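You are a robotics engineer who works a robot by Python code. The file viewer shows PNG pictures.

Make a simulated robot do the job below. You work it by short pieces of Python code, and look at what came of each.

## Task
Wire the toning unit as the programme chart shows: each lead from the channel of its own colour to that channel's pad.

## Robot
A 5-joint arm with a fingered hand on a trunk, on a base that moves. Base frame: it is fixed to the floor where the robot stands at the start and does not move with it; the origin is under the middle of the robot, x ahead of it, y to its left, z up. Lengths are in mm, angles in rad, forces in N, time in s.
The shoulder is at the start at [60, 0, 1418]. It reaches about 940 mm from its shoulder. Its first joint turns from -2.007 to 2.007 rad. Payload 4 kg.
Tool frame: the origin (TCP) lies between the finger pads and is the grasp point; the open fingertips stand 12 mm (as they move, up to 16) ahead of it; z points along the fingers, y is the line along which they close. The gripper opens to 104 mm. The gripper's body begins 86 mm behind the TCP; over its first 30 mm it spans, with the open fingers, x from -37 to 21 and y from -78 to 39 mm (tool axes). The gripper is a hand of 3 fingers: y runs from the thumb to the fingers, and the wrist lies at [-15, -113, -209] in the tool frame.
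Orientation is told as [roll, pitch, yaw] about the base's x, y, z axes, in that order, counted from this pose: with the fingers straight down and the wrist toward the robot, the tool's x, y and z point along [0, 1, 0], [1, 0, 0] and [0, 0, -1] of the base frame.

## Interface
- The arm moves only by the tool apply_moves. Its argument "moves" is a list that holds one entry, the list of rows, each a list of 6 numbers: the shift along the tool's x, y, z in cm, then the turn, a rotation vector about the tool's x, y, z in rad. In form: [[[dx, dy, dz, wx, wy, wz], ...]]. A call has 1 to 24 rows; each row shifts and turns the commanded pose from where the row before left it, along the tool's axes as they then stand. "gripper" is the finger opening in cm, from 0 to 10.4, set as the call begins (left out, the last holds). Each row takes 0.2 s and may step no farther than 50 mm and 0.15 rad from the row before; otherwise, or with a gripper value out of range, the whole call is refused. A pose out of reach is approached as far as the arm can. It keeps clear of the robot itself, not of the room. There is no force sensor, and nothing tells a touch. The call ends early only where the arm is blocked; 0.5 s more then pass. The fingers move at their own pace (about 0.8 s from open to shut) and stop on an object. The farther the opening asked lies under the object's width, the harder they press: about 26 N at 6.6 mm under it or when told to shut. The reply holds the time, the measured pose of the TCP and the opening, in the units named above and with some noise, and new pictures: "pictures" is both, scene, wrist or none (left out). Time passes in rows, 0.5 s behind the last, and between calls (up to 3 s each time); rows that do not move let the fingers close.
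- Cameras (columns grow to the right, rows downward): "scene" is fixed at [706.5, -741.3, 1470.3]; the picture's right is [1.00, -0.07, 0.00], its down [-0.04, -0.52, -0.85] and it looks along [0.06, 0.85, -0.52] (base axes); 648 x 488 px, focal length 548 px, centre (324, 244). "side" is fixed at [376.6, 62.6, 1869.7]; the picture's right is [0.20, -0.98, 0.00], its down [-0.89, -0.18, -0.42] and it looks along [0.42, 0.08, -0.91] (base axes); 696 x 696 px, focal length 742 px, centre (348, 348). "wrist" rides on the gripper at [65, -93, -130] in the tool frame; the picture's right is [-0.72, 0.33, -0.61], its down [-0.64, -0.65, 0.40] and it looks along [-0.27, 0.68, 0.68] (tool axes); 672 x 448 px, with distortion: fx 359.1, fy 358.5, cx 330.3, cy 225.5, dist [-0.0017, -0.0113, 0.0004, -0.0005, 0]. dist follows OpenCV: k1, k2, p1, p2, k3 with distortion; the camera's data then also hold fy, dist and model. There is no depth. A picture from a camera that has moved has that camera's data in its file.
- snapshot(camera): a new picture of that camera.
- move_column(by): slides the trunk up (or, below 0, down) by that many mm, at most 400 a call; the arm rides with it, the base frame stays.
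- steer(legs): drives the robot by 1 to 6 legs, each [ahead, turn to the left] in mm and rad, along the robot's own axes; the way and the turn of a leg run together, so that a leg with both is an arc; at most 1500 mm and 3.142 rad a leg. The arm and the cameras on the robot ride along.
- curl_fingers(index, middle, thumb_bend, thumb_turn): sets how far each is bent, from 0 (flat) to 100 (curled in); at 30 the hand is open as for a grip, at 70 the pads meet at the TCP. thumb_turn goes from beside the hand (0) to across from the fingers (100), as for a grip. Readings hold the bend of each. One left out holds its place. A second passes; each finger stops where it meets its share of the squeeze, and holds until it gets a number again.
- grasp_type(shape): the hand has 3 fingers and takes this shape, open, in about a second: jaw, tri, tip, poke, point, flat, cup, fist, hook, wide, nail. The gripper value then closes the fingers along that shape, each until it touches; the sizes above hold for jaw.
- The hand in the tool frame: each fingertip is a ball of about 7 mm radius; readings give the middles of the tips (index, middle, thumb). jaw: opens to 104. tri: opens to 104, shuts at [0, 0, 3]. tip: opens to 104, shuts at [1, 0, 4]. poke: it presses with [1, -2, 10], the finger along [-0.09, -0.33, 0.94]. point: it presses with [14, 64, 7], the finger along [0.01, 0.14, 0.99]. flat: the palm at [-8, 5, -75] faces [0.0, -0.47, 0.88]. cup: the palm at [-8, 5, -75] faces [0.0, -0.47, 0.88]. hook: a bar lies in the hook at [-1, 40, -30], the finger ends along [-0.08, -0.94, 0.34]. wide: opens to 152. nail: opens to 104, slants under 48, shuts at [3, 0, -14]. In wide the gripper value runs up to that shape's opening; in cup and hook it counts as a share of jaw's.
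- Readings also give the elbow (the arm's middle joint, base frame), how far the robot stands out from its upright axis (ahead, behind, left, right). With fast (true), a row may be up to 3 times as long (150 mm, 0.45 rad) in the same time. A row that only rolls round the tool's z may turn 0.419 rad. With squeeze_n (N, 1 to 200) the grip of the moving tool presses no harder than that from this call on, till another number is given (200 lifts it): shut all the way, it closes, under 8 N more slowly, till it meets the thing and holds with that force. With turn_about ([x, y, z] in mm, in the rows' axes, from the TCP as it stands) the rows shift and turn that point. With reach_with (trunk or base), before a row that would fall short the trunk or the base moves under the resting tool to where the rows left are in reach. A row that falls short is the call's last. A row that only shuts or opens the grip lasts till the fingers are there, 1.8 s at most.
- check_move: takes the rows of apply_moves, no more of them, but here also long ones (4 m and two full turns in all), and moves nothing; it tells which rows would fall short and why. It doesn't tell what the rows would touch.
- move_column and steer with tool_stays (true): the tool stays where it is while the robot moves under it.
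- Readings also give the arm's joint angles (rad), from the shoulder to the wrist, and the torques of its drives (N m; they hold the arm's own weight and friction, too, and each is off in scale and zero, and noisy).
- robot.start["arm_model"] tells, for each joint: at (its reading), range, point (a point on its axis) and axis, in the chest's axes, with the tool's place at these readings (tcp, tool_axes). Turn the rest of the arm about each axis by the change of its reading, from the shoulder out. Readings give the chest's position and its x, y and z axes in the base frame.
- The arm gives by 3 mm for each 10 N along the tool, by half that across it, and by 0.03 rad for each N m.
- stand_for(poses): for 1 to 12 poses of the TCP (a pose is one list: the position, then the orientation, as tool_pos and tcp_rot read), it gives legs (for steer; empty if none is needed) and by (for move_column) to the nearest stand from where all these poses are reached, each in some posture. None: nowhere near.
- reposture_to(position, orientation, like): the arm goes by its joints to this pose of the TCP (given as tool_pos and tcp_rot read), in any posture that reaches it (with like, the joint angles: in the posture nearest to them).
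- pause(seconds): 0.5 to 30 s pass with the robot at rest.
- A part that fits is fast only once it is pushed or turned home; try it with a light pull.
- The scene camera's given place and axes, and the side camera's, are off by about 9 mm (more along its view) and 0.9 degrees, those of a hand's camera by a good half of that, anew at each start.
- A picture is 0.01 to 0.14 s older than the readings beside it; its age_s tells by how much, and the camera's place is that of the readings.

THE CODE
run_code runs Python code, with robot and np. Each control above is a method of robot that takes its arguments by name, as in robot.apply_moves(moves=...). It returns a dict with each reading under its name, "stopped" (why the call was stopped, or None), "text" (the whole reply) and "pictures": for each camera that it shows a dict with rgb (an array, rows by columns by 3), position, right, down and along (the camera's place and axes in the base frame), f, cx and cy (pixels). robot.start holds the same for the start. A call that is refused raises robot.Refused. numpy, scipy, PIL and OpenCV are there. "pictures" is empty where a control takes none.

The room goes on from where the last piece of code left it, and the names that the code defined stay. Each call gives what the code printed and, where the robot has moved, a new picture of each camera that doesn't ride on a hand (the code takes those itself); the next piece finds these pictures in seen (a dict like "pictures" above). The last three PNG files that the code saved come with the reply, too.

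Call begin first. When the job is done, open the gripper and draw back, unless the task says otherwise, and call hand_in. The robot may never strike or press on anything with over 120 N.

Request:
begin()

```text
The code runs in /workdir/runs/start0.
time_s: 0.0
tool_pos: [344.3, 28.7, 954.7]
tcp_rot: [0.059, -0.491, -0.011]
width: 103.6
shape: jaw
bend: [30.0, 30.0, 30.0, 97.0]
fingertips: [[5.6, 58.0, 3.1], [-11.1, 59.2, 4.3], [0.1, -59.2, 2.5]]
joint angles: [-0.042, 1.684, 0.0, 2.328, 0.0, -2.011, 0.059]
joint torques: [-0.78, -11.7, -0.34, 3.85, 0.05, -0.94, 0.01]
elbow: [394.0, 15.2, 1341.6]
trunk travel left (down, up): [-931.0, 59.0]
robot x, y, heading: [1.1, -0.0, -0.003]
stands out: [465.0, 286.0, 326.0, 326.0]
chest position: [-0.7, 0.1, 1417.5]
chest axes: [[1.0, 0.0, 0.0], [0.0, 1.0, -0.0001], [0.0, 0.0001, 1.0]]
at 0 s; pictures: scene, side
```

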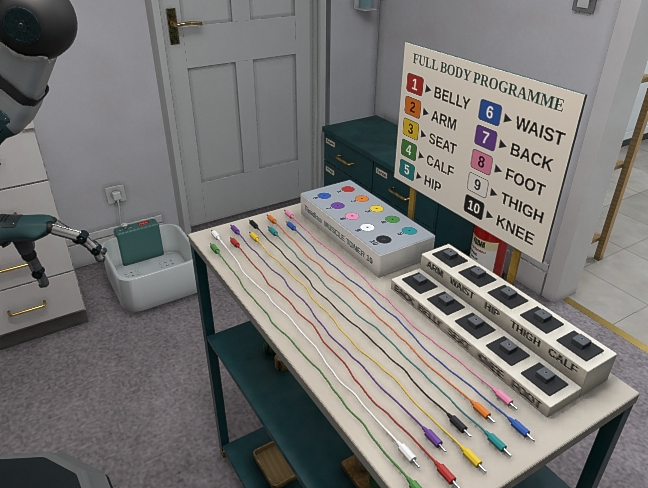

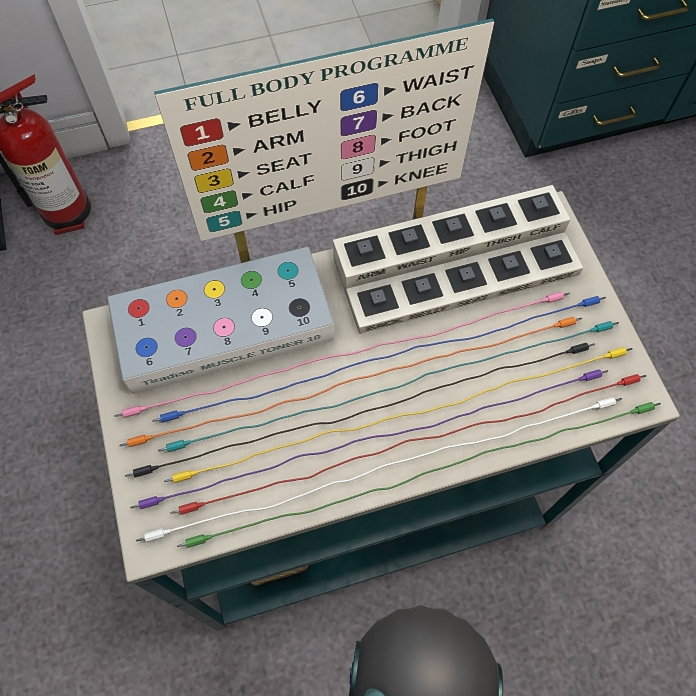

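```python
import json
s=robot.start
for k,v in s.items():
    if k!='pictures': print(k, v)
for k,p in s['pictures'].items():
    print(k,{a:b for a,b in p.items() if a!='rgb'})
from PIL import Image
im=Image.fromarray(s['pictures']['side']['rgb'])
im.crop((300,160,660,400)).resize((1440,960),Image.LANCZOS).save('a.png')
im.crop((80,230,380,590)).resize((1050,1260),Image.LANCZOS).save('b.png')
im=Image.fromarray(s['pictures']['scene']['rgb'])
im.crop((360,220,648,488)).resize((1152,1072),Image.LANCZOS).save('c.png')
print([m for m in dir(robot) if not m.startswith('_')])
```

```text
stopped None
text time_s: 0.0
tool_pos: [344.3, 28.7, 954.7]
tcp_rot: [0.059, -0.491, -0.011]
width: 103.6
shape: jaw
bend: [30.0, 30.0, 30.0, 97.0]
fingertips: [[5.6, 58.0, 3.1], [-11.1, 59.2, 4.3], [0.1, -59.2, 2.5]]
joint angles: [-0.042, 1.684, 0.0, 2.328, 0.0, -2.011, 0.059]
joint torques: [-0.78, -11.7, -0.34, 3.85, 0.05, -0.94, 0.01]
elbow: [394.0, 15.2, 1341.6]
trunk travel left (down, up): [-931.0, 59.0]
robot x, y, heading: [1.1, -0.0, -0.003]
stands out: [465.0, 286.0, 326.0, 326.0]
chest position: [-0.7, 0.1, 1417.5]
chest axes: [[1.0, 0.0, 0.0], [0.0, 1.0, -0.0001], [0.0, 0.0001, 1.0]]
time_s 0.0
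tool_pos [344.3, 28.7, 954.7]
tcp_rot [0.059, -0.491, -0.011]
width 103.6
shape jaw
bend [30.0, 30.0, 30.0, 97.0]
fingertips [[5.6, 58.0, 3.1], [-11.1, 59.2, 4.3], [0.1, -59.2, 2.5]]
joint angles [-0.042, 1.684, 0.0, 2.328, 0.0, -2.011, 0.059]
joint torques [-0.78, -11.7, -0.34, 3.85, 0.05, -0.94, 0.01]
elbow [394.0, 15.2, 1341.6]
trunk travel left (down, up) [-931.0, 59.0]
robot x, y, heading [1.1, -0.0, -0.003]
stands out [465.0, 286.0, 326.0, 326.0]
chest position [-0.7, 0.1, 1417.5]
chest axes [[1.0, 0.0, 0.0], [0.0, 1.0, -0.0001], [0.0, 0.0001, 1.0]]
arm_model {'at': [-0.04171, 1.68424, 0.0, 2.32914, 0.0, -2.0101, 0.05847], 'range': [[-1.95477, 1.95477], [-0.31416, 2.70526], [0.0, 0.0], [0.03491, 2.56563], [0.0, 0.0], [-2.00713, 2.00713], [-3.00197, 3.00197]], 'point': [[60.0, -0.1, -99.9], [60.0, -0.1, 0.1], [161.0, 4.1, -11.5], [392.6, 13.7, -75.5], [329.9, 11.1, -177.1], [145.5, 3.5, -332.3], [209.0, 6.1, -361.6]], 'axis': [[0.0, 0.0001, -1.0], [-0.0416, 0.9991, 0.0001], [0.0, 0.0, 0.0], [-0.0416, 0.9991, 0.0001], [0.0, 0.0, 0.0], [-0.0416, 0.9991, 0.0001], [0.9072, 0.0378, -0.4191]], 'slides': [False, False, False, False, False, False, False], 'tcp': [343.9, 28.9, -462.1], 'tool_axes': [[-0.0171, 0.9984, 0.0532], [0.8817, -0.0101, 0.4717], [0.4715, 0.055, -0.8802]]}
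scene {'position': array([ 706.5, -741.3, 1470.3]), 'right': array([ 0.9973, -0.0738,  0.    ]), 'down': array([-0.0386, -0.522 , -0.852 ]), 'along': array([ 0.0628,  0.8497, -0.5235]), 'f': 548.4, 'cx': 324.0, 'cy': 244.0, 'age_s': 0.102}
wrist {'position': array([ 199.4,   87.8, 1029.3]), 'right': array([ 0.0106, -0.7544,  0.6563]), 'down': array([-0.3747, -0.6116, -0.6969]), 'along': array([ 0.9271, -0.2385, -0.2891]), 'f': 359.1, 'cx': 330.3, 'cy': 225.5, 'fy': 358.5, 'dist': array([-0.0017, -0.0113,  0.0004, -0.0005,  0.    ]), 'model': 'radial', 'age_s': 0.077}
side {'position': array([ 376.6,   62.6, 1869.7]), 'right': array([ 0.1955, -0.9807,  0.    ]), 'down': array([-0.8884, -0.1771, -0.4236]), 'along': array([ 0.4154,  0.0828, -0.9058]), 'f': 742.0, 'cx': 348.0, 'cy': 348.0, 'age_s': 0.104}
['Refused', 'start']
at 0 s; pictures: a.png, b.png, c.png
```

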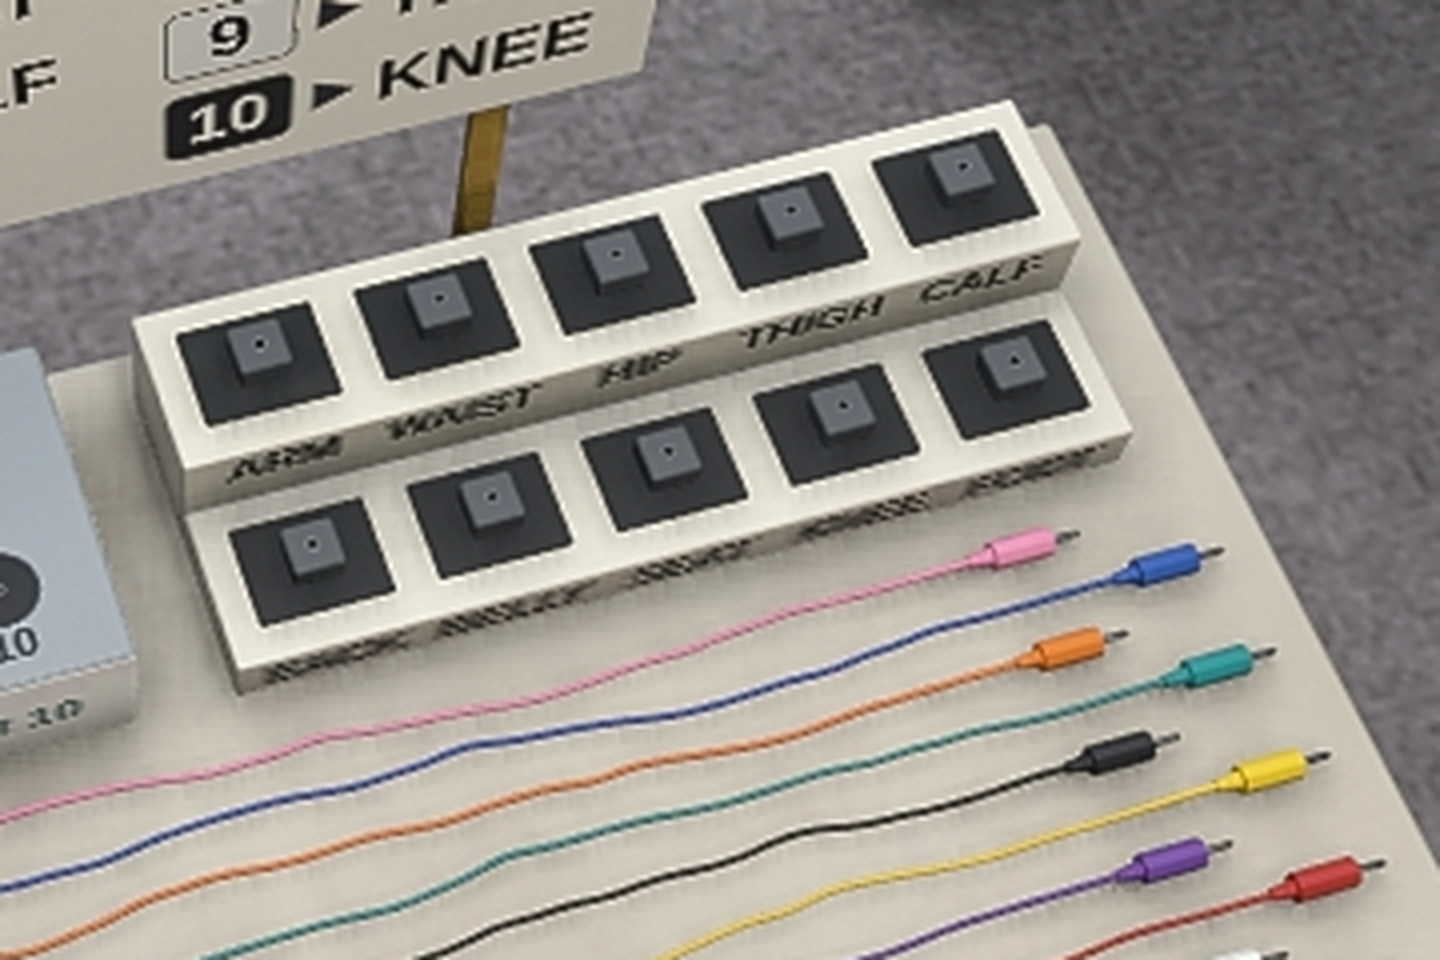

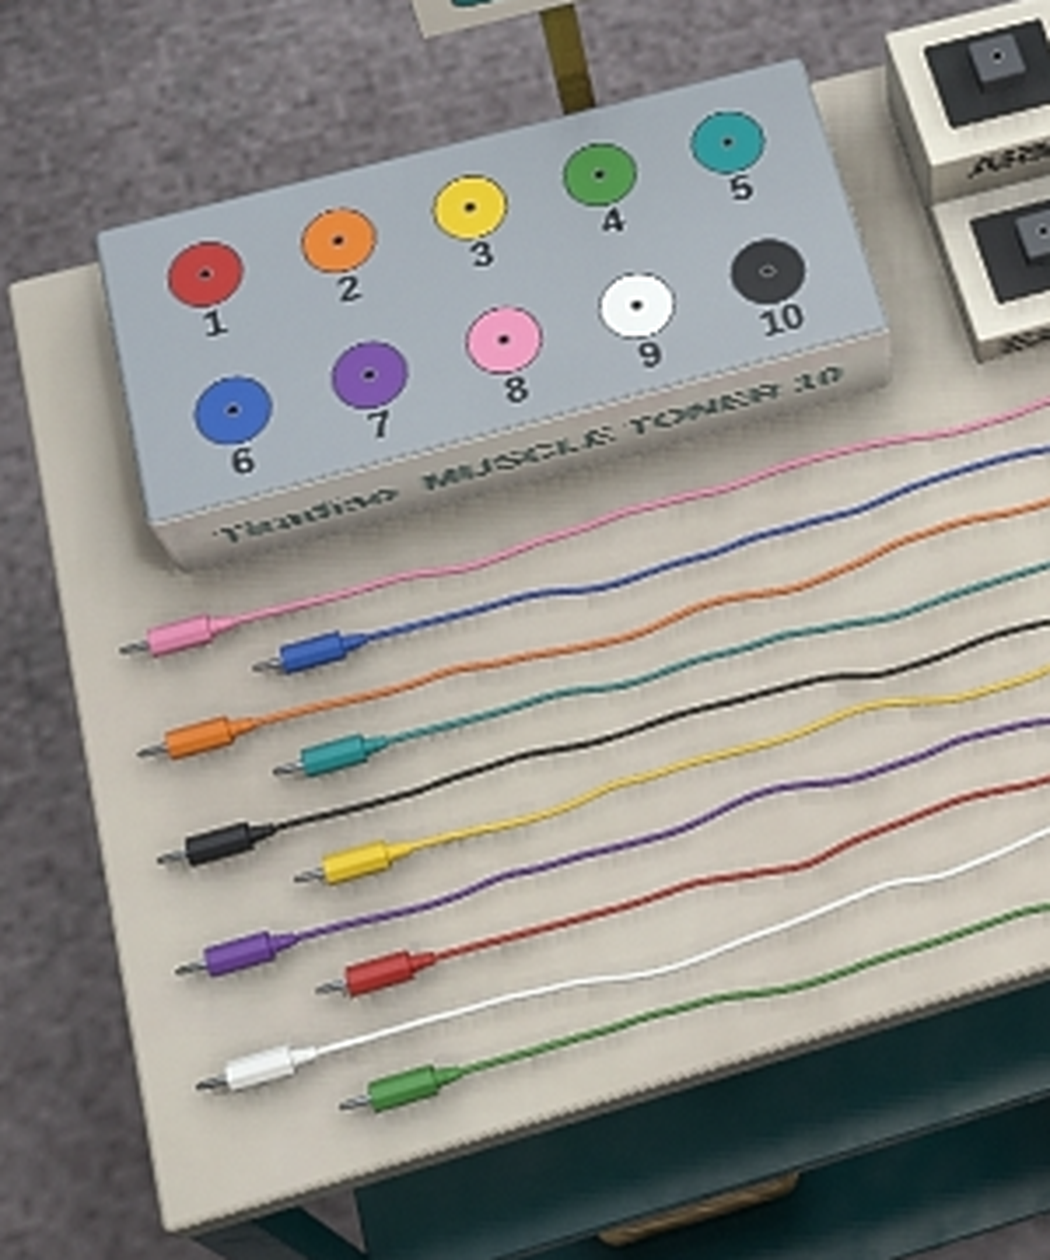

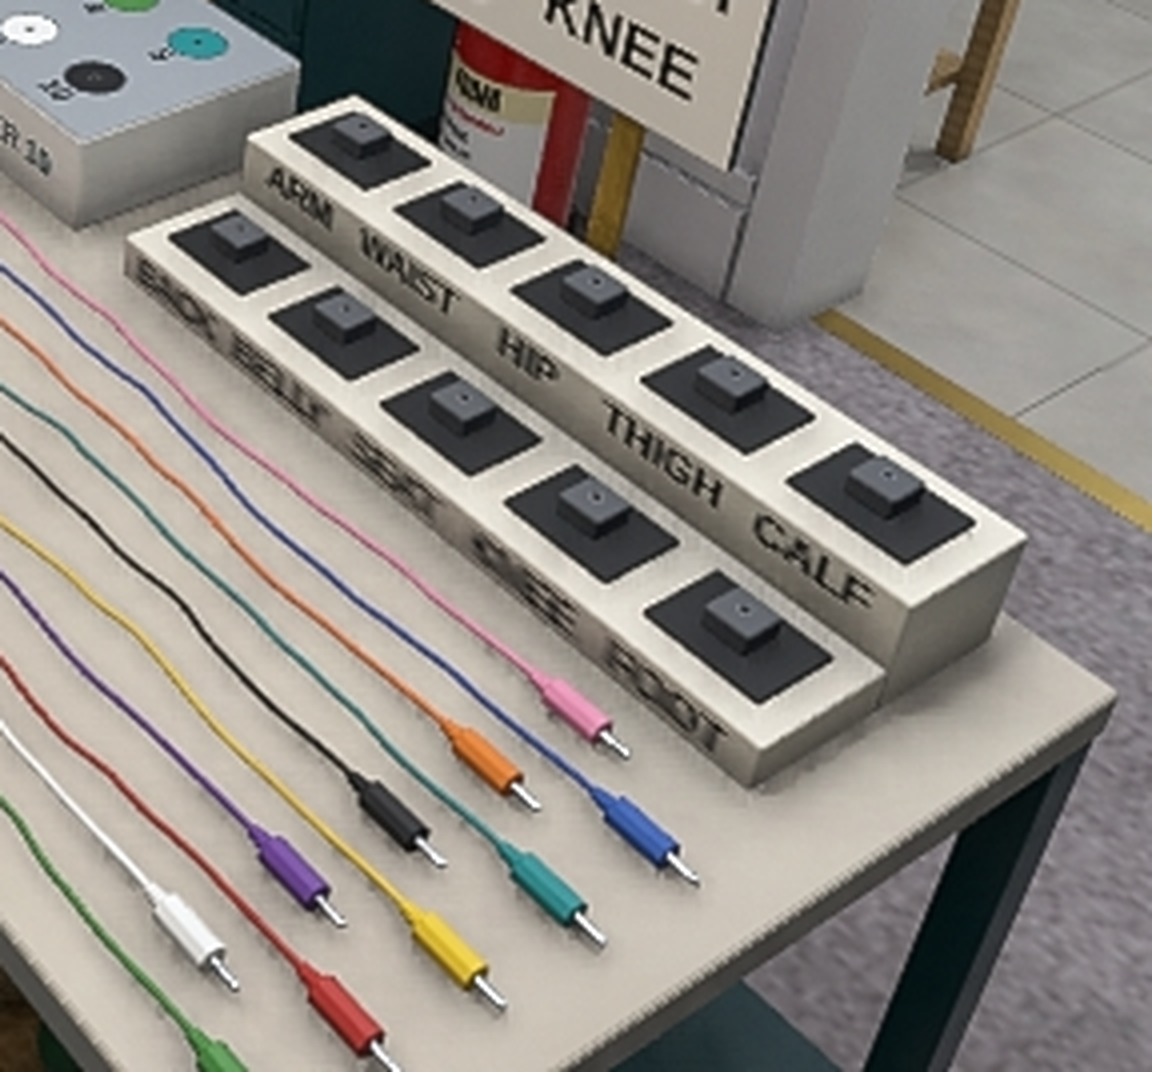

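```python
import time, cv2
np.set_printoptions(precision=2, suppress=True, linewidth=160)
def ray(p,u,v):
    if 'dist' in p:
        K=np.array([[p['f'],0,p['cx']],[0,p['fy'],p['cy']],[0,0,1]])
        a,b=cv2.undistortPoints(np.array([[[u,v]]],float),K,np.array(p['dist']))[0,0]
    else:
        a,b=(u-p['cx'])/p['f'],(v-p['cy'])/p['f']
    d=a*p['right']+b*p['down']+p['along']
    return np.array(p['position'],float),d/np.linalg.norm(d)
def tri(rays):
    A=np.zeros((3,3));b=np.zeros(3)
    for o,d in rays:
        M=np.eye(3)-np.outer(d,d);A+=M;b+=M@o
    x=np.linalg.solve(A,b)
    return x,[np.linalg.norm(np.cross(x-o,d)) for o,d in rays]
def onz(p,u,v,z):
    o,d=ray(p,u,v);return o+d*(z-o[2])/d[2]
S0=s['pictures']['side'];C0=s['pictures']['scene']
def A_(x,y): return (300+x/4,160+y/4)
def B_(x,y): return (80+x/3.5,230+y/3.5)
def C_(x,y): return (360+x/4,220+y/4)
pairs={'ARM':(A_(259,343),C_(363,125)),'WAIST':(A_(439,298),C_(473,199)),'HIP':(A_(616,254),C_(596,281)),'THIGH':(A_(790,210),C_(734,374)),'CALF':(A_(962,166),C_(888,476)),
'BACK':(A_(312,543),C_(241,228)),'BELLY':(A_(491,496),C_(345,309)),'SEAT':(A_(668,451),C_(464,398)),'KNEE':(A_(843,405),C_(596,497)),'FOOT':(A_(1014,360),C_(744,609)),
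'5':(B_(728,142),C_(198,42)),'10':(B_(767,271),C_(94,76)),'9':(B_(636,305),C_(29,29)),'1':(B_(205,273),(348,189)),'6':(B_(233,410),(324,196)),
'pinkR':(A_(1022,548),C_(578,710)),'pinkRtip':(A_(1078,534),C_(629,753)),'blueR':(A_(1166,564),C_(642,832)),'redR':(A_(1326,878),C_(346,1014)),
'tabBR':(A_(1047,125),C_(1115,692)),'tabFL':((127,581),(189,235)),'pinkL':(B_(180,635),(289,213)),'greenL':(B_(404,1088),(215,248)),
'chartTL':((156,93),(406,42)),'chartTR':((492,21),(585,94)),'chartBR':((461,178),(543,261)),'chartBL':((201,240),(394,176)),
'rackUpFR':(A_(1079,240),C_(908,607)),'rackLoFR':(A_(1131,432),C_(759,750)),'unitFR':(B_(885,328),C_(80,140))}
for k,(a,b) in pairs.items():
    x,e=tri([ray(S0,*a),ray(C0,*b)]);print(k,x,np.round(e,1))
Image.fromarray(s['pictures']['wrist']['rgb']).save('a.png')
```

```text
ARM [1020.11  162.89  879.81] [8.5 8.5]
WAIST [1055.43   96.42  878.61] [8.3 8.3]
HIP [1090.99   29.87  877.33] [8.3 8.3]
THIGH [1127.22  -36.74  875.35] [8. 8.]
CALF [1162.72 -103.57  874.85] [7.8 7.8]
BACK [954.15 128.67 844.94] [8. 8.]
BELLY [989.3   62.36 843.5 ] [7.4 7.4]
SEAT [1024.98   -4.43  842.32] [7.8 7.8]
KNEE [1060.47  -71.47  841.96] [7.7 7.7]
FOOT [1096.02 -138.14  841.02] [7.5 7.5]
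5 [960.73 274.75 865.39] [9. 9.]
10 [898.63 242.71 866.35] [8.3 8.3]
9 [871.2  295.15 866.26] [8.4 8.4]
1 [849.09 483.85 868.64] [9. 9.]
6 [787.32 451.4  868.29] [8.3 8.3]
pinkR [1028.73 -154.7   807.8 ] [7.5 7.5]
pinkRtip [1040.65 -176.95  807.07] [7.9 7.9]
blueR [1032.71 -213.23  806.64] [6.9 6.9]
redR [ 903.09 -281.29  808.04] [6. 6.]
tabBR [1253.54 -151.84  796.71] [7.9 7.9]
tabFL [463.66 391.01 809.54] [7.6 7.6]
pinkL [700.16 459.51 820.62] [8.9 8.9]
greenL [533.07 311.44 819.55] [7.5 7.5]
chartTL [ 949.7   398.22 1232.87] [8.8 8.8]
chartTR [1144.16   34.78 1228.29] [9.2 9.2]
chartBR [1140.38   32.16  934.7 ] [10.8 10.8]
chartBL [944.68 398.73 939.02] [8.8 8.8]
rackUpFR [1149.21 -156.99  856.58] [7.7 7.7]
rackLoFR [1083.16 -191.74  822.11] [7.2 7.2]
unitFR [882.51 186.56 863.03] [7.9 7.9]
at 0 s; pictures: a.png
```

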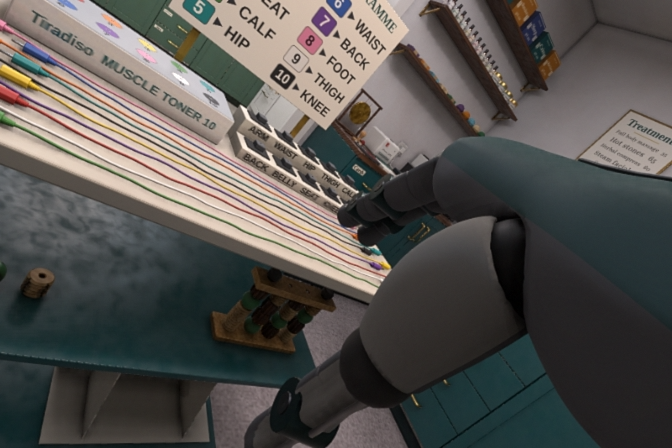

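```python
lib = r'''
import numpy as np, cv2, time, pickle
from scipy.spatial.transform import Rotation as Rot
from scipy.optimize import least_squares
from PIL import Image, ImageDraw
R0=np.array([[0,1,0],[1,0,0],[0,0,-1.]]).T
def rpy2R(r): return Rot.from_euler('xyz',r).as_matrix()@R0
def R2rpy(R): return Rot.from_matrix(R@R0.T).as_euler('xyz')
def rv(v): return Rot.from_rotvec(np.array(v,float)).as_matrix()
def lg(R): return Rot.from_matrix(R).as_rotvec()
def unit(v): v=np.array(v,float); return v/np.linalg.norm(v)
AM=robot.start['arm_model']
JI=[0,1,3,5,6]
def fk_model(q,chest=None,CA=None):
    R=np.eye(3);t=np.zeros(3)
    for i in JI:
        a=unit(AM['axis'][i]);p=np.array(AM['point'][i])
        Ri=rv(a*(q[i]-AM['at'][i]));ti=p-Ri@p
        t=R@ti+t;R=R@Ri
    T=np.array(AM['tool_axes']).T;u,_,vt=np.linalg.svd(T);T=u@vt
    p=R@np.array(AM['tcp'])+t;R=R@T
    if chest is not None:
        CA=np.array(CA).T;p=CA@p+np.array(chest);R=CA@R
    return p,R
TH=np.radians(28.1)
U=np.array([np.cos(TH),np.sin(TH),0]);V=np.array([-np.sin(TH),np.cos(TH),0]);Z=np.array([0,0,1.])
def uvz(p): return np.array([p@U,p@V,p[2]])
def W(u,v,z): return u*U+v*V+z*Z
'''
exec(lib); open('lib0.py','w').write(lib)
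T=np.array(AM['tool_axes']).T
print('roll axis in tool',T.T@np.array(AM['axis'][6]),'wrist',T.T@(np.array(AM['point'][5])-AM['tcp']),T.T@(np.array(AM['point'][6])-AM['tcp']))
for sh in ['jaw','tri','tip','nail']:
    r=robot.grasp_type(shape=sh)
    for g in [4.0,2.4,1.2]:
        t=time.time()
        r=robot.apply_moves(moves=[[[0]*6]*3],gripper=g,pictures='wrist' if g==1.2 else 'none')
        print(sh,g,r['width'],r['fingertips'],r['bend'],r['tool_pos'],r['tcp_rot'],r['time_s'],round(time.time()-t,1))
    globals()['im_'+sh]=r['pictures']['wrist']['rgb']
Image.fromarray(np.vstack([np.hstack([im_jaw,im_tri]),np.hstack([im_tip,im_nail])])).save('a.png')
print(r['text'])
```

```text
roll axis in tool [-0.   0.6  0.8] wrist [ -15.06 -113.45 -209.19] [ -15.11  -71.31 -153.32]
jaw 4.0 39.6 [[5.8, 26.8, 3.7], [-11.7, 26.8, 4.1], [0.2, -26.5, 3.1]] [55.0, 55.0, 56.0, 100.0] [344.4, 28.7, 954.7] [0.059, -0.491, -0.011] 2.6 1.7
jaw 2.4 23.0 [[5.8, 18.9, 3.8], [-10.5, 19.7, 4.5], [0.1, -19.1, 3.2]] [61.0, 61.0, 61.0, 100.0] [344.4, 28.7, 954.7] [0.059, -0.491, -0.011] 4.0 1.3
jaw 1.2 11.4 [[5.7, 12.2, 4.0], [-11.0, 11.8, 3.0], [0.1, -10.8, 2.0]] [67.0, 67.0, 66.0, 100.0] [344.4, 28.7, 954.7] [0.059, -0.491, -0.011] 5.2 2.7
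tri 4.0 40.7 [[9.4, 26.8, 4.4], [-7.8, 27.1, 4.4], [-1.4, -27.8, 2.6]] [55.0, 55.0, 54.0, 100.0] [344.4, 28.7, 954.7] [0.059, -0.491, -0.011] 8.3 1.7
tri 2.4 23.3 [[8.7, 18.9, 4.4], [-9.3, 19.3, 2.5], [0.2, -19.2, 2.4]] [61.0, 61.0, 61.0, 100.0] [344.4, 28.7, 954.7] [0.059, -0.491, -0.011] 9.8 1.1
tri 1.2 10.3 [[9.4, 11.5, 4.3], [-9.0, 12.1, 3.6], [0.0, -12.4, 2.8]] [65.0, 66.0, 66.0, 100.0] [344.4, 28.7, 954.7] [0.059, -0.491, -0.011] 11.1 2.4
tip 4.0 38.7 [[-0.4, 27.2, 3.9], [-9.3, -3.7, -46.6], [0.4, -27.2, 3.4]] [54.0, 93.0, 55.0, 100.0] [344.4, 28.7, 954.7] [0.059, -0.491, -0.011] 13.8 1.8
tip 2.4 22.0 [[0.2, 19.4, 4.3], [-9.3, -3.7, -46.6], [0.3, -19.5, 3.4]] [60.0, 93.0, 62.0, 100.0] [344.4, 28.7, 954.7] [0.059, -0.491, -0.011] 15.3 1.3
tip 1.2 10.1 [[1.1, 13.3, 4.6], [-9.3, -3.7, -46.6], [0.6, -13.5, 2.5]] [65.0, 93.0, 66.0, 100.0] [344.4, 28.7, 954.7] [0.059, -0.491, -0.011] 16.6 2.7
nail 4.0 40.8 [[1.6, 26.4, -14.1], [-9.3, -3.7, -46.6], [1.4, -28.2, -14.8]] [65.0, 93.0, 43.0, 100.0] [344.4, 28.7, 954.7] [0.059, -0.491, -0.011] 19.3 1.5
nail 2.4 23.7 [[1.5, 18.4, -13.0], [-9.3, -3.7, -46.6], [1.8, -18.5, -15.0]] [71.0, 93.0, 50.0, 100.0] [344.4, 28.7, 954.7] [0.059, -0.491, -0.011] 20.9 1.4
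nail 1.2 11.3 [[2.9, 13.3, -13.4], [-9.3, -3.7, -46.6], [2.4, -14.2, -14.6]] [73.0, 93.0, 50.0, 100.0] [344.4, 28.7, 954.7] [0.059, -0.491, -0.011] 22.3 3.1
time_s: 22.3
tool_pos: [344.4, 28.7, 954.7]
tcp_rot: [0.059, -0.491, -0.011]
width: 11.3
shape: nail
bend: [73.0, 93.0, 50.0, 100.0]
fingertips: [[2.9, 13.3, -13.4], [-9.3, -3.7, -46.6], [2.4, -14.2, -14.6]]
joint angles: [-0.042, 1.684, 0.0, 2.328, 0.0, -2.011, 0.059]
joint torques: [-0.49, -11.29, -0.23, 3.53, -0.05, -0.93, 0.02]
elbow: [394.0, 15.2, 1341.6]
joints allow a turn about the tool's z of: [0.0, 0.0]
trunk travel left (down, up): [-931.0, 59.0]
robot x, y, heading: [1.1, -0.0, -0.003]
stands out: [465.0, 286.0, 326.0, 326.0]
chest position: [-0.7, 0.1, 1417.5]
chest axes: [[1.0, 0.0, 0.0], [0.0, 1.0, -0.0001], [0.0, 0.0001, 1.0]]
at 22 s; pictures: scene, side, a.png
```

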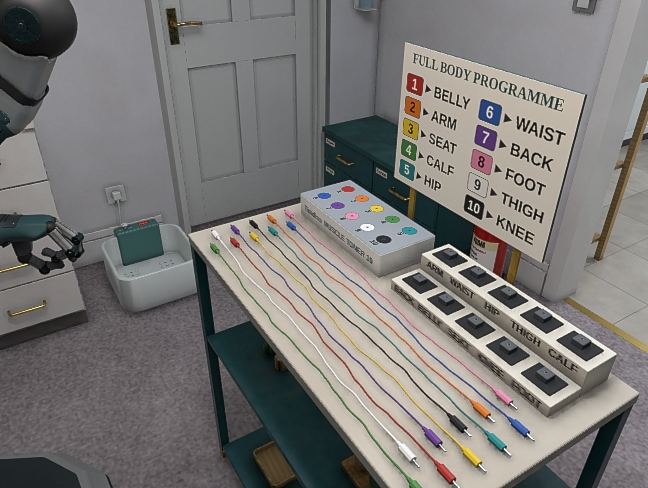

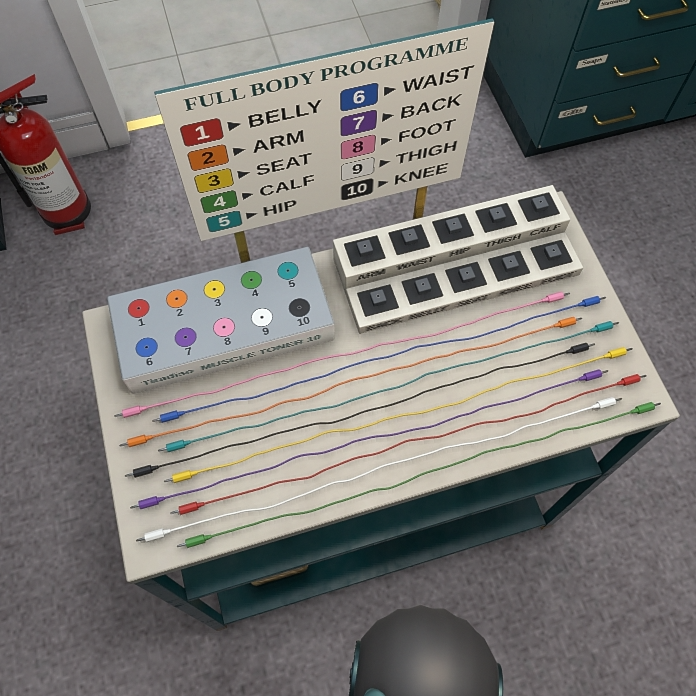

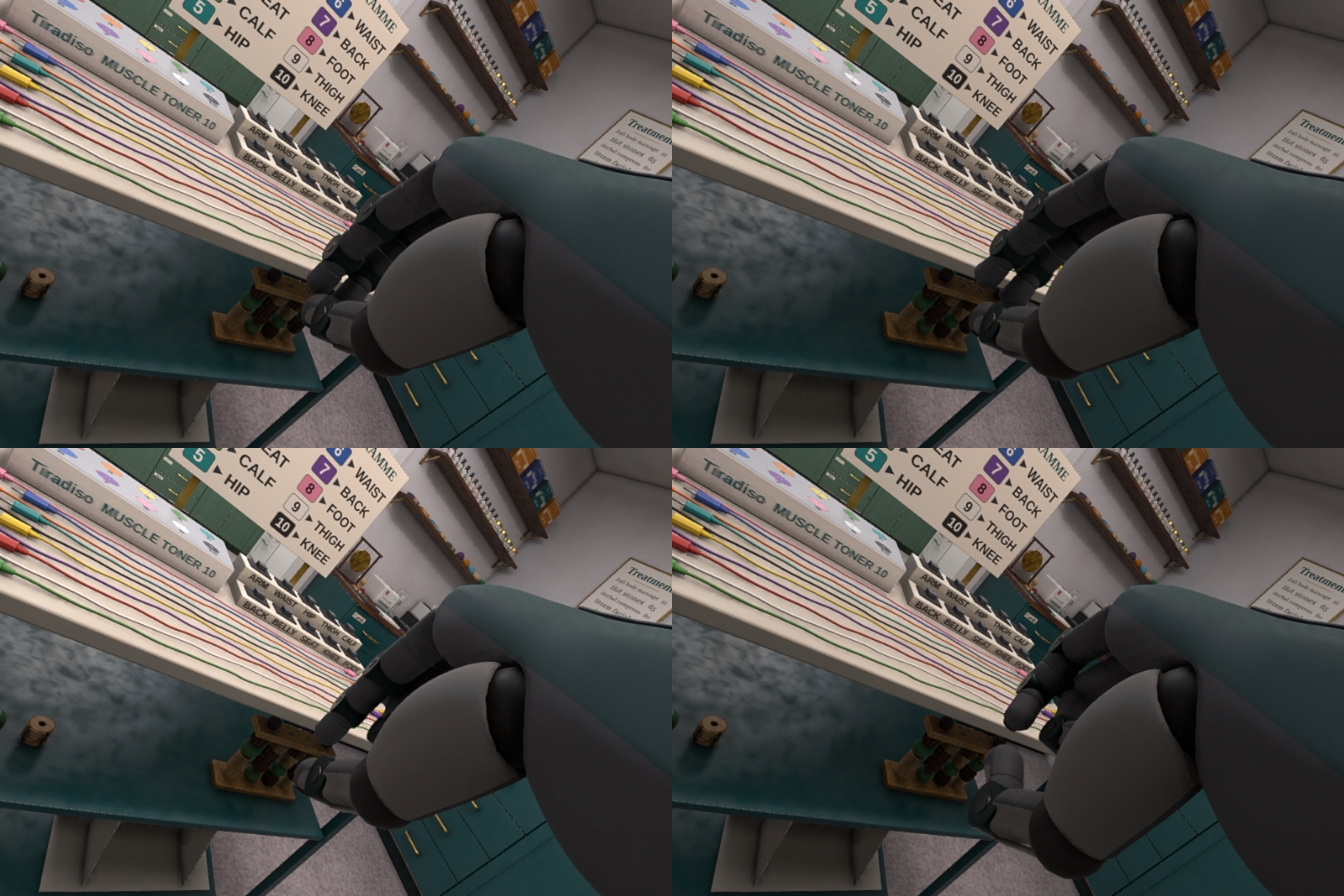

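```python
lib1 = r'''
RT=unit(np.array(AM['tool_axes'])@np.array(AM['axis'][6])); RT[0]=0; RT=unit(RT)
WT=np.array([-15.06,-113.45,-209.19])
Rc=np.array([RT,[1,0,0],[0,RT[2],-RT[1]]])
L1,L2=341.3,356.3
def Rarm(psi,th,ph): return rv([0,0,psi])@rv([0,th,0])@rv([ph,0,0])@Rc
class St: pass
st=St(); st.log=[]
def upd(r):
    st.r=r; st.p=np.array(r['tool_pos'],float); st.R=rpy2R(r['tcp_rot']); st.q=np.array(r['joint angles'])
    ca=np.array(r['chest axes']); st.head=np.arctan2(ca[0][1],ca[0][0])
    st.chest=np.array(r['chest position'],float); st.sh=st.chest+60*ca[0]
    st.log.append({k:v for k,v in r.items() if k not in('pictures','text')})
    if r.get('stopped'): print('STOPPED:',r['stopped'])
    return r
def psi_for(p,th,ph,sh=None,pt=np.zeros(3)):
    sh=st.sh if sh is None else sh
    off=(Rarm(0,th,ph)@(pt-WT))[1]; d=p[:2]-sh[:2]
    return np.arctan2(d[1],d[0])-np.arcsin(off/np.linalg.norm(d))
def pose(p,th,ph,sh=None): return np.array(p,float),Rarm(psi_for(p,th,ph,sh),th,ph)
def params(p=None,R=None,sh=None):
    if p is None: p,R=st.p,st.R
    sh=st.sh if sh is None else sh
    w=p+R@WT; psi=np.arctan2(w[1]-sh[1],w[0]-sh[0])
    M=rv([0,0,-psi])@R@Rc.T
    th=np.arctan2(-M[2,0],M[0,0]); 
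    if th<-1.5: th+=2*np.pi
    N=rv([0,-th,0])@M; ph=np.arctan2(N[2,1],N[1,1])
    return psi,th,ph,M[1,0]
def joints(p,th,ph,sh=None,head=None):
    sh=st.sh if sh is None else sh; head=st.head if head is None else head
    psi=psi_for(p,th,ph,sh); w=p+Rarm(psi,th,ph)@WT
    rho=np.linalg.norm((w-sh)[:2]); dz=sh[2]-w[2]; D=np.hypot(rho,dz)
    if D>L1+L2: return None
    e=np.pi-np.arccos((L1**2+L2**2-D*D)/(2*L1*L2)); a=np.arctan2(dz,rho)-np.arccos((L1**2+D*D-L2**2)/(2*L1*D))
    return dict(q1=(head-psi+np.pi)%(2*np.pi)-np.pi,up=a,el=e,wr=th-a-e,ph=ph,D=D,rho=rho)
def rows_of(poses,p0,R0_):
    rows=[]
    for p,R in poses:
        rows.append(list(R0_.T@(p-p0)/10)+list(lg(R0_.T@R))); p0,R0_=p,R
    return rows
def path(wps,step=35,astep=0.11):
    psi,th,ph,_=params(); cur=(st.p.copy(),th,ph); out=[]
    for w in wps:
        w=(np.array(w[0],float),w[1],w[2])
        n=max(1,int(np.ceil(np.linalg.norm(w[0]-cur[0])/step)))
        while True:
            ps=[pose(cur[0]+(w[0]-cur[0])*k/n,cur[1]+(w[1]-cur[1])*k/n,cur[2]+(w[2]-cur[2])*k/n) for k in range(n+1)]
            if max(np.linalg.norm(lg(ps[k][1].T@ps[k+1][1])) for k in range(n))<=astep: break
            n+=1
        out+=ps[1:]; cur=w
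    return out
def go(wps,step=35,astep=0.11,pictures='none',tail=0,**kw):
    ps=path(wps,step,astep); p0,Ra=st.p.copy(),st.R.copy()
    rows=rows_of(ps,p0,Ra)+[[0.]*6]*tail
    for i in range(0,len(rows),24):
        last=i+24>=len(rows)
        r=upd(robot.apply_moves(moves=[[[float(x) for x in row] for row in rows[i:i+24]]],pictures=pictures if last else 'none',**kw))
        if r.get('stopped'): print(r['text']); return r
    st.err=(st.p-ps[-1][0],lg(st.R@ps[-1][1].T))
    return r
def show():
    psi,th,ph,e=params()
    print('uvz',uvz(st.p),'az/th/ph deg',np.degrees([psi-TH,th,ph]),'off %.4f'%e,'w',st.r['width'],'q',st.q[JI],'sh',uvz(st.sh),'head %.1f'%np.degrees(st.head-TH),'err',getattr(st,'err',(0,0))[0],np.degrees(getattr(st,'err',(0,0))[1]))
'''
exec(lib1); open('lib1.py','w').write(lib1)
upd(robot.grasp_type(shape='tip')); show(); print(RT, joints(st.p,*params()[1:3]))
psi,th,ph,_=params()
wps=[(st.sh*[1,1,0]+[330*np.cos(a),330*np.sin(a),1000],th,0) for a in (0.1,0.5,0.9,1.3)]
r=go(wps,gripper=2.4); show(); print(r['text'])
for nm,px in dict(cab1=(525,155),cab2=(696,121)).items(): print(nm,uvz(onz(S0,*px,0)))
for nm,px in dict(uFL=B_(150,522),uBL=B_(100,234),uBR=B_(800,60),uFR=B_(885,328)).items(): print(nm,uvz(onz(S0,*px,866)))
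for nm,px in dict(FL=(127,581),FR=(679,416),BL=(83,312)).items(): print(nm,uvz(onz(S0,*px,803)))
```

```text
uvz [ 317.32 -136.9   954.7 ] az/th/ph deg [-25.85  24.79   3.25] off 0.0014 w 99.6 q [-0.04  1.68  2.33 -2.01  0.06] sh [  52.36  -27.84 1417.5 ] head -28.1 err 0 0.0
[0.  0.6 0.8] {'q1': np.float64(-0.04050009816830258), 'up': np.float64(0.22236605991626046), 'el': np.float64(2.1109487484703324), 'wr': np.float64(-1.9005855650116175), 'ph': np.float64(0.05664968072624494), 'D': np.float64(344.03542816477994), 'rho': np.float64(86.78428650986767)}
uvz [ 358.54   92.3  1002.4 ] az/th/ph deg [18.45 24.53 -0.46] off 0.0091 w 22.2 q [-0.82  1.46  2.43 -1.89 -0.  ] sh [  52.45  -27.67 1417.5 ] head -28.1 err [125.23 -67.77   2.4 ] [  0.13  -0.31 -24.65]
time_s: 25.7
tool_pos: [272.8, 250.3, 1002.4]
tcp_rot: [-0.004, -0.497, 0.826]
width: 22.2
shape: tip
bend: [60.0, 93.0, 61.0, 100.0]
fingertips: [[0.2, 19.1, 3.7], [-9.3, -3.7, -46.6], [0.0, -20.7, 2.3]]
joint angles: [-0.824, 1.463, 0.0, 2.426, 0.0, -1.888, -0.002]
joint torques: [-1.01, -13.01, -0.25, 2.87, 0.0, -0.87, 0.08]
elbow: [291.5, 249.3, 1419.7]
out of reach, approached as far as the arm can: row 10 (row 10: the arm would meet the robot's body; short by 9.0 mm and 0.035 rad)
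joints allow a turn about the tool's z of: [0.0, 0.0]
trunk travel left (down, up): [-931.0, 59.0]
robot x, y, heading: [1.1, -0.0, -0.003]
stands out: [374.0, 286.0, 334.0, 326.0]
chest position: [-0.7, 0.3, 1417.5]
chest axes: [[1.0, 0.0, 0.0], [0.0, 1.0, -0.0002], [0.0, 0.0002, 1.0]]
cab1 [ 1682.21 -1107.18     0.  ]
cab2 [ 1650.25 -1692.1      0.  ]
uFL [858.2   72.17 866.  ]
uBL [1001.29   70.39  866.  ]
uBR [ 999.11 -249.25  866.  ]
uFR [ 856.52 -247.82  866.  ]
FL [586.95 129.22 803.  ]
FR [ 583.98 -715.67  803.  ]
BL [1025.5   126.68  803.  ]
at 26 s; pictures: scene, side
```

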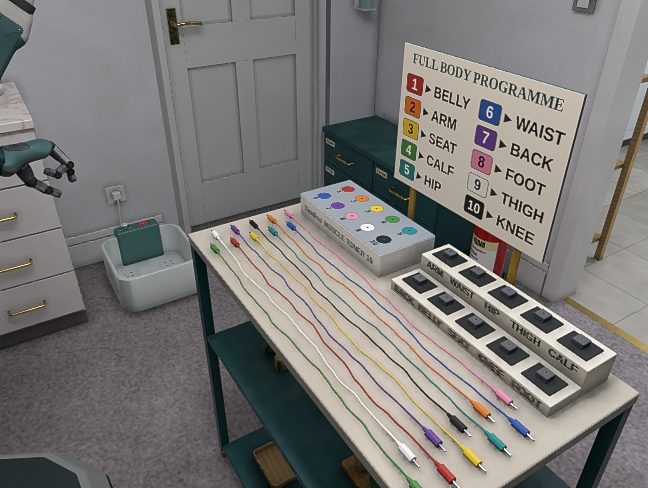

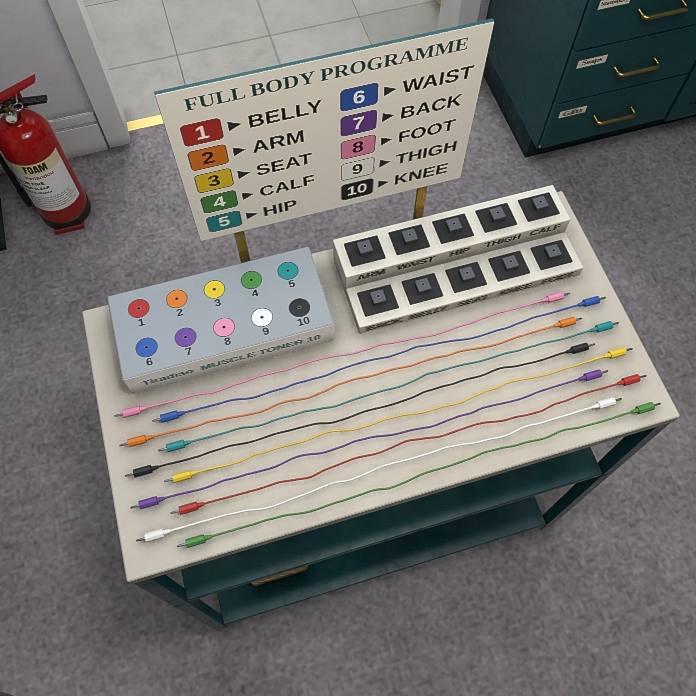

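```python
lib2 = r'''
def short(r): 
    return [l for l in r['text'].split('\n') if 'out of reach' in l or 'blocked' in l or 'short' in l]
def go(wps,step=35,astep=0.11,pictures='none',tail=0,**kw):
    ps=path(wps,step,astep); p0,Ra=st.p.copy(),st.R.copy()
    rows=rows_of(ps,p0,Ra)+[[0.]*6]*tail
    st.bad=False
    for i in range(0,len(rows),24):
        last=i+24>=len(rows)
        r=upd(robot.apply_moves(moves=[[[float(x) for x in row] for row in rows[i:i+24]]],pictures=pictures if last else 'none',**kw))
        if r.get('stopped') or short(r): print('!!',short(r)); st.bad=True; break
    st.err=(st.p-ps[-1][0],lg(st.R@ps[-1][1].T))
    return r
'''
exec(lib2); open('lib2.py','w').write(lib2)
wps=[(st.sh*[1,1,0]+[480*np.cos(a),480*np.sin(a),1050],0.6,0) for a in (0.95,1.3,1.7)]
r=go(wps); show(); print(r['stands out'])
r=go([(st.p+[0,0,10],0.6,0)]); show()
r=go([(st.p+[0,0,10],0.6,0)]); show()
for i in range(3): upd(robot.pause(seconds=0.5)); print(st.p,st.r['tcp_rot'],st.q,st.chest)
```

```text
!! ["out of reach, approached as far as the arm can: row 1 (row 1: the arm would meet the robot's body; short by 33.0 mm and 0.035 rad)"]
uvz [ 358.37   92.85 1002.3 ] az/th/ph deg [18.3  24.53 -0.42] off 0.0139 w 22.2 q [-0.83  1.46  2.42 -1.89  0.  ] sh [  52.37  -27.4  1417.51] head -28.1 err [ 274.95 -225.6   -47.7 ] [  9.6   -3.28 -48.18]
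[373.0, 286.0, 335.0, 326.0]
!! ["out of reach, approached as far as the arm can: row 1 (row 1: the arm would meet the robot's body; short by 5.0 mm and 0.087 rad)"]
uvz [ 358.41   92.49 1002.2 ] az/th/ph deg [18.21 24.53 -0.42] off 0.0162 w 22.2 q [-0.83  1.46  2.42 -1.89  0.  ] sh [  52.4   -27.75 1417.5 ] head -28.1 err [  0.2  -0.3 -10.1] [ 7.22 -6.7   0.4 ]
!! ["out of reach, approached as far as the arm can: row 1 (row 1: the arm would meet the robot's body; short by 5.0 mm and 0.087 rad)"]
uvz [ 358.41   92.49 1002.2 ] az/th/ph deg [18.42 24.59 -0.29] off 0.0110 w 22.2 q [-0.83  1.46  2.42 -1.89  0.  ] sh [  52.49  -27.8  1417.49] head -28.1 err [  0.   0. -10.] [ 7.17 -6.67  0.28]
[ 272.6  250.4 1002.2] [0.0, -0.496, 0.824] [-0.83  1.46  0.    2.42  0.   -1.89  0.  ] [  -0.7    0.2 1417.5]
[ 272.6  250.4 1002.2] [0.0, -0.498, 0.825] [-0.83  1.46  0.    2.42  0.   -1.89  0.  ] [  -0.7    0.3 1417.5]
[ 272.6  250.4 1002.2] [0.0, -0.498, 0.825] [-0.83  1.46  0.    2.42  0.   -1.89  0.  ] [  -0.7    0.3 1417.5]
at 28 s; pictures: scene, side
```

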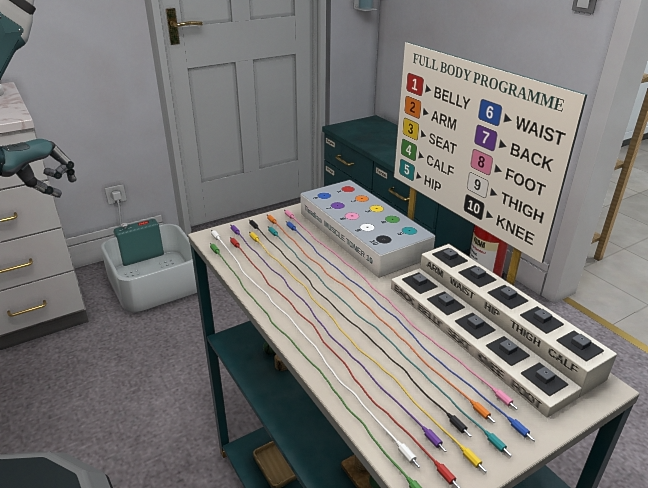

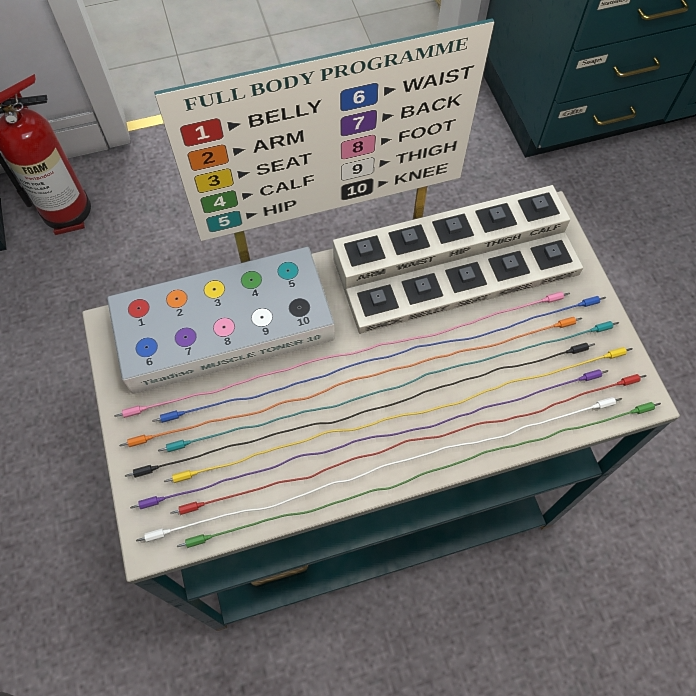

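```python
psi,th,ph,_=params()
r=go([(st.sh*[1,1,0]+[470*np.cos(0.80),470*np.sin(0.80),1030],th,0)]); show()
if not st.bad:
    wps=[(st.sh*[1,1,0]+[500*np.cos(a),500*np.sin(a),1050],0.6,0) for a in (0.95,1.3,1.7)]
    r=go(wps); show(); print(r['stands out'])
    r=go([(st.p+[0,0,10],0.6,0)]); show()
    r=go([(st.p+[0,0,10],0.6,0)]); show()
```

```text
uvz [ 500.97  116.81 1029.7 ] az/th/ph deg [16.01 24.93  0.15] off 0.0007 w 22.2 q [-0.77  1.18  2.23 -1.4   0.01] sh [  52.49  -27.8  1417.49] head -28.1 err [ 0.15  1.54 -0.3 ] [-0.21  0.43  0.08]
uvz [ 225.28  439.95 1049.9 ] az/th/ph deg [67.87 34.5   0.07] off 0.0032 w 21.8 q [-1.68  1.    2.19 -1.02  0.  ] sh [  52.28  -27.57 1417.51] head -28.1 err [-3.48 -1.83 -0.1 ] [-0.14  0.15  0.41]
[286.0, 286.0, 529.0, 326.0]
uvz [ 225.29  442.1  1060.4 ] az/th/ph deg [68.1  34.38  0.13] off -0.0016 w 21.8 q [-1.68  0.98  2.2  -1.01  0.  ] sh [  52.22  -27.88 1417.51] head -28.1 err [-1.   1.9  0.5] [-0.01  0.05 -0.02]
uvz [ 225.65  440.66 1068.3 ] az/th/ph deg [68.04 34.5   0.16] off -0.0025 w 21.8 q [-1.68  0.95  2.22 -0.99  0.  ] sh [  52.54  -27.71 1417.49] head -28.1 err [ 1.  -1.1 -2.1] [-0.12  0.04 -0.23]
at 35 s; pictures: scene, side
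```

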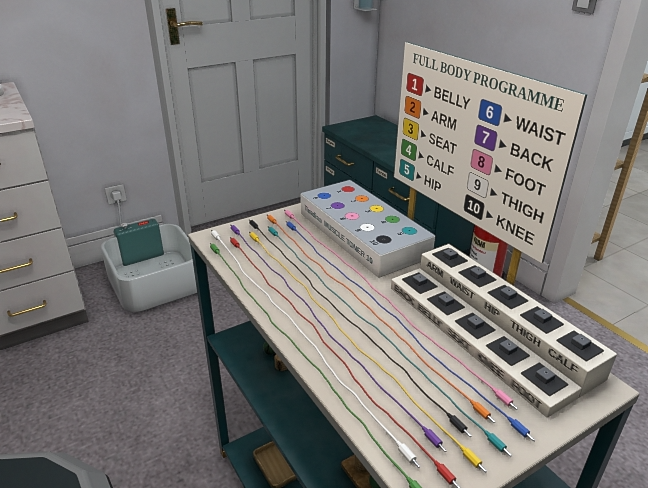

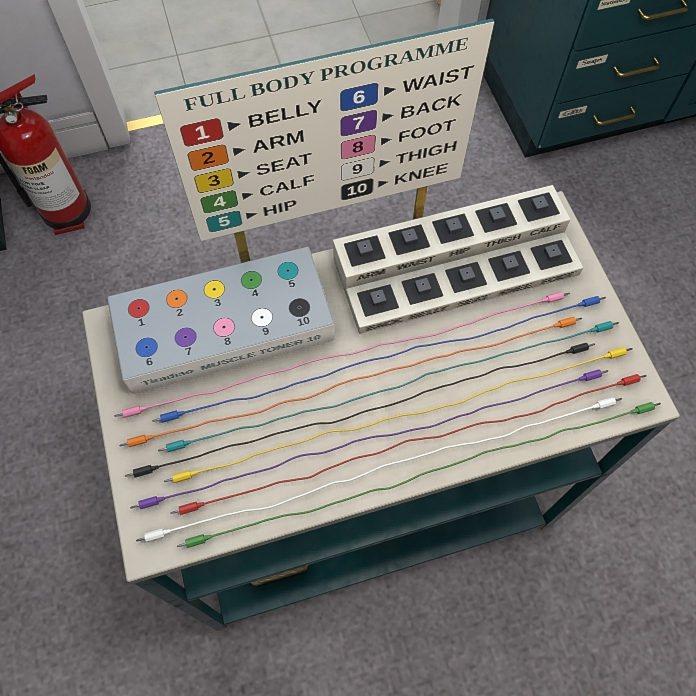

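```python
lib3 = r'''
def sync(): st.cp,st.cR=st.p.copy(),st.R.copy()
def cparams(): return params(st.cp,st.cR)
def path(wps,step=35,astep=0.11):
    psi,th,ph,_=cparams(); cur=(st.cp.copy(),th,ph); out=[]
    for w in wps:
        w=(np.array(w[0],float),w[1],w[2])
        n=max(1,int(np.ceil(np.linalg.norm(w[0]-cur[0])/step)))
        while True:
            ps=[pose(cur[0]+(w[0]-cur[0])*k/n,cur[1]+(w[1]-cur[1])*k/n,cur[2]+(w[2]-cur[2])*k/n) for k in range(n+1)]
            if max(np.linalg.norm(lg(ps[k][1].T@ps[k+1][1])) for k in range(n))<=astep: break
            n+=1
        out+=ps[1:]; cur=w
    return out
def run_poses(ps,pictures='none',tail=0,**kw):
    rows=rows_of(ps,st.cp,st.cR)+[[0.]*6]*tail
    st.bad=False
    for i in range(0,len(rows),24):
        last=i+24>=len(rows)
        r=upd(robot.apply_moves(moves=[[[float(x) for x in row] for row in rows[i:i+24]]],pictures=pictures if last else 'none',**kw))
        if r.get('stopped') or short(r): print('!!',short(r)); st.bad=True; break
    st.err=(st.p-ps[-1][0],lg(st.R@ps[-1][1].T))
    if st.bad: sync()
    else: st.cp,st.cR=ps[-1]
    return r
def go(wps,step=35,astep=0.11,**kw): return run_poses(path(wps,step,astep),**kw)
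def wrap(a): return (a+np.pi)%(2*np.pi)-np.pi
def steer(legs,**kw):
    r=upd(robot.steer(legs=[[float(a),float(b)] for a,b in legs],**kw)); sync()
    print('base',uvz(st.chest),'head %.1f'%np.degrees(wrap(st.head-TH)),short(r)); return r
def column(by,**kw):
    r=upd(robot.move_column(by=float(by),**kw)); sync(); return r
def snap(c='wrist'): return robot.snapshot(camera=c)['pictures'][c]
def sv(a,name='a.png',crop=None,k=1):
    if isinstance(a,dict): a=a['rgb']
    im=Image.fromarray(a)
    if crop: im=im.crop(crop)
    if k!=1: im=im.resize((int(im.width*k),int(im.height*k)),Image.BICUBIC)
    im.save(name)
'''
exec(lib3); open('lib3.py','w').write(lib3)
sync()
wps=[(st.sh*[1,1,0]+[480*np.cos(a),480*np.sin(a),1060],0.6,0) for a in (1.3,0.9,0.5,0.1)]
r=go(wps); show()
a=np.arctan2(-400,150)
r=steer([[0,a+TH],[427,0],[0,-a]])
r=steer([[275-uvz(st.chest)[0],0]])
show(); print(r['text'])
sv(snap())
```

```text
uvz [ 493.99 -210.48 1061.8 ] az/th/ph deg [-24.4   33.87   0.22] off 0.0027 w 21.8 q [-0.07  0.97  2.28 -1.09  0.  ] sh [  52.41  -27.53 1417.51] head -28.1 err [-2.1  -1.22  1.8 ] [ 0.3  -0.49 -0.23]
base [ 154.08 -402.29 1418.6 ] head -1.4 []
base [ 275.97 -404.57 1416.8 ] head -1.5 []
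uvz [ 810.64 -372.42 1060.8 ] az/th/ph deg [ 2.3  34.04  0.15] off -0.0022 w 21.8 q [-0.07  0.97  2.28 -1.08  0.  ] sh [ 335.95 -406.14 1416.73] head -1.5 err [-2.1  -1.22  1.8 ] [ 0.3  -0.49 -0.23]
time_s: 49.2
tool_pos: [890.5, 53.3, 1060.8]
tcp_rot: [0.001, -0.331, 0.527]
width: 21.8
shape: tip
bend: [60.0, 93.0, 61.0, 100.0]
fingertips: [[0.2, 19.1, 3.7], [-9.3, -3.7, -46.6], [0.0, -20.7, 2.3]]
joint angles: [-0.065, 0.97, 0.0, 2.276, 0.0, -1.084, 0.003]
joint torques: [-0.34, -14.93, -0.16, -1.67, -0.02, -0.7, 0.01]
elbow: [745.7, -49.0, 1578.9]
trunk travel left (down, up): [-931.0, 59.0]
robot x, y, heading: [434.4, -230.4, 0.464]
stands out: [569.0, 286.0, 326.0, 326.0]
chest position: [434.0, -226.9, 1416.8]
chest axes: [[0.8941, 0.4479, -0.0011], [-0.4479, 0.8941, -0.0001], [0.0009, 0.0006, 1.0]]
at 49 s; pictures: scene, side, a.png
```

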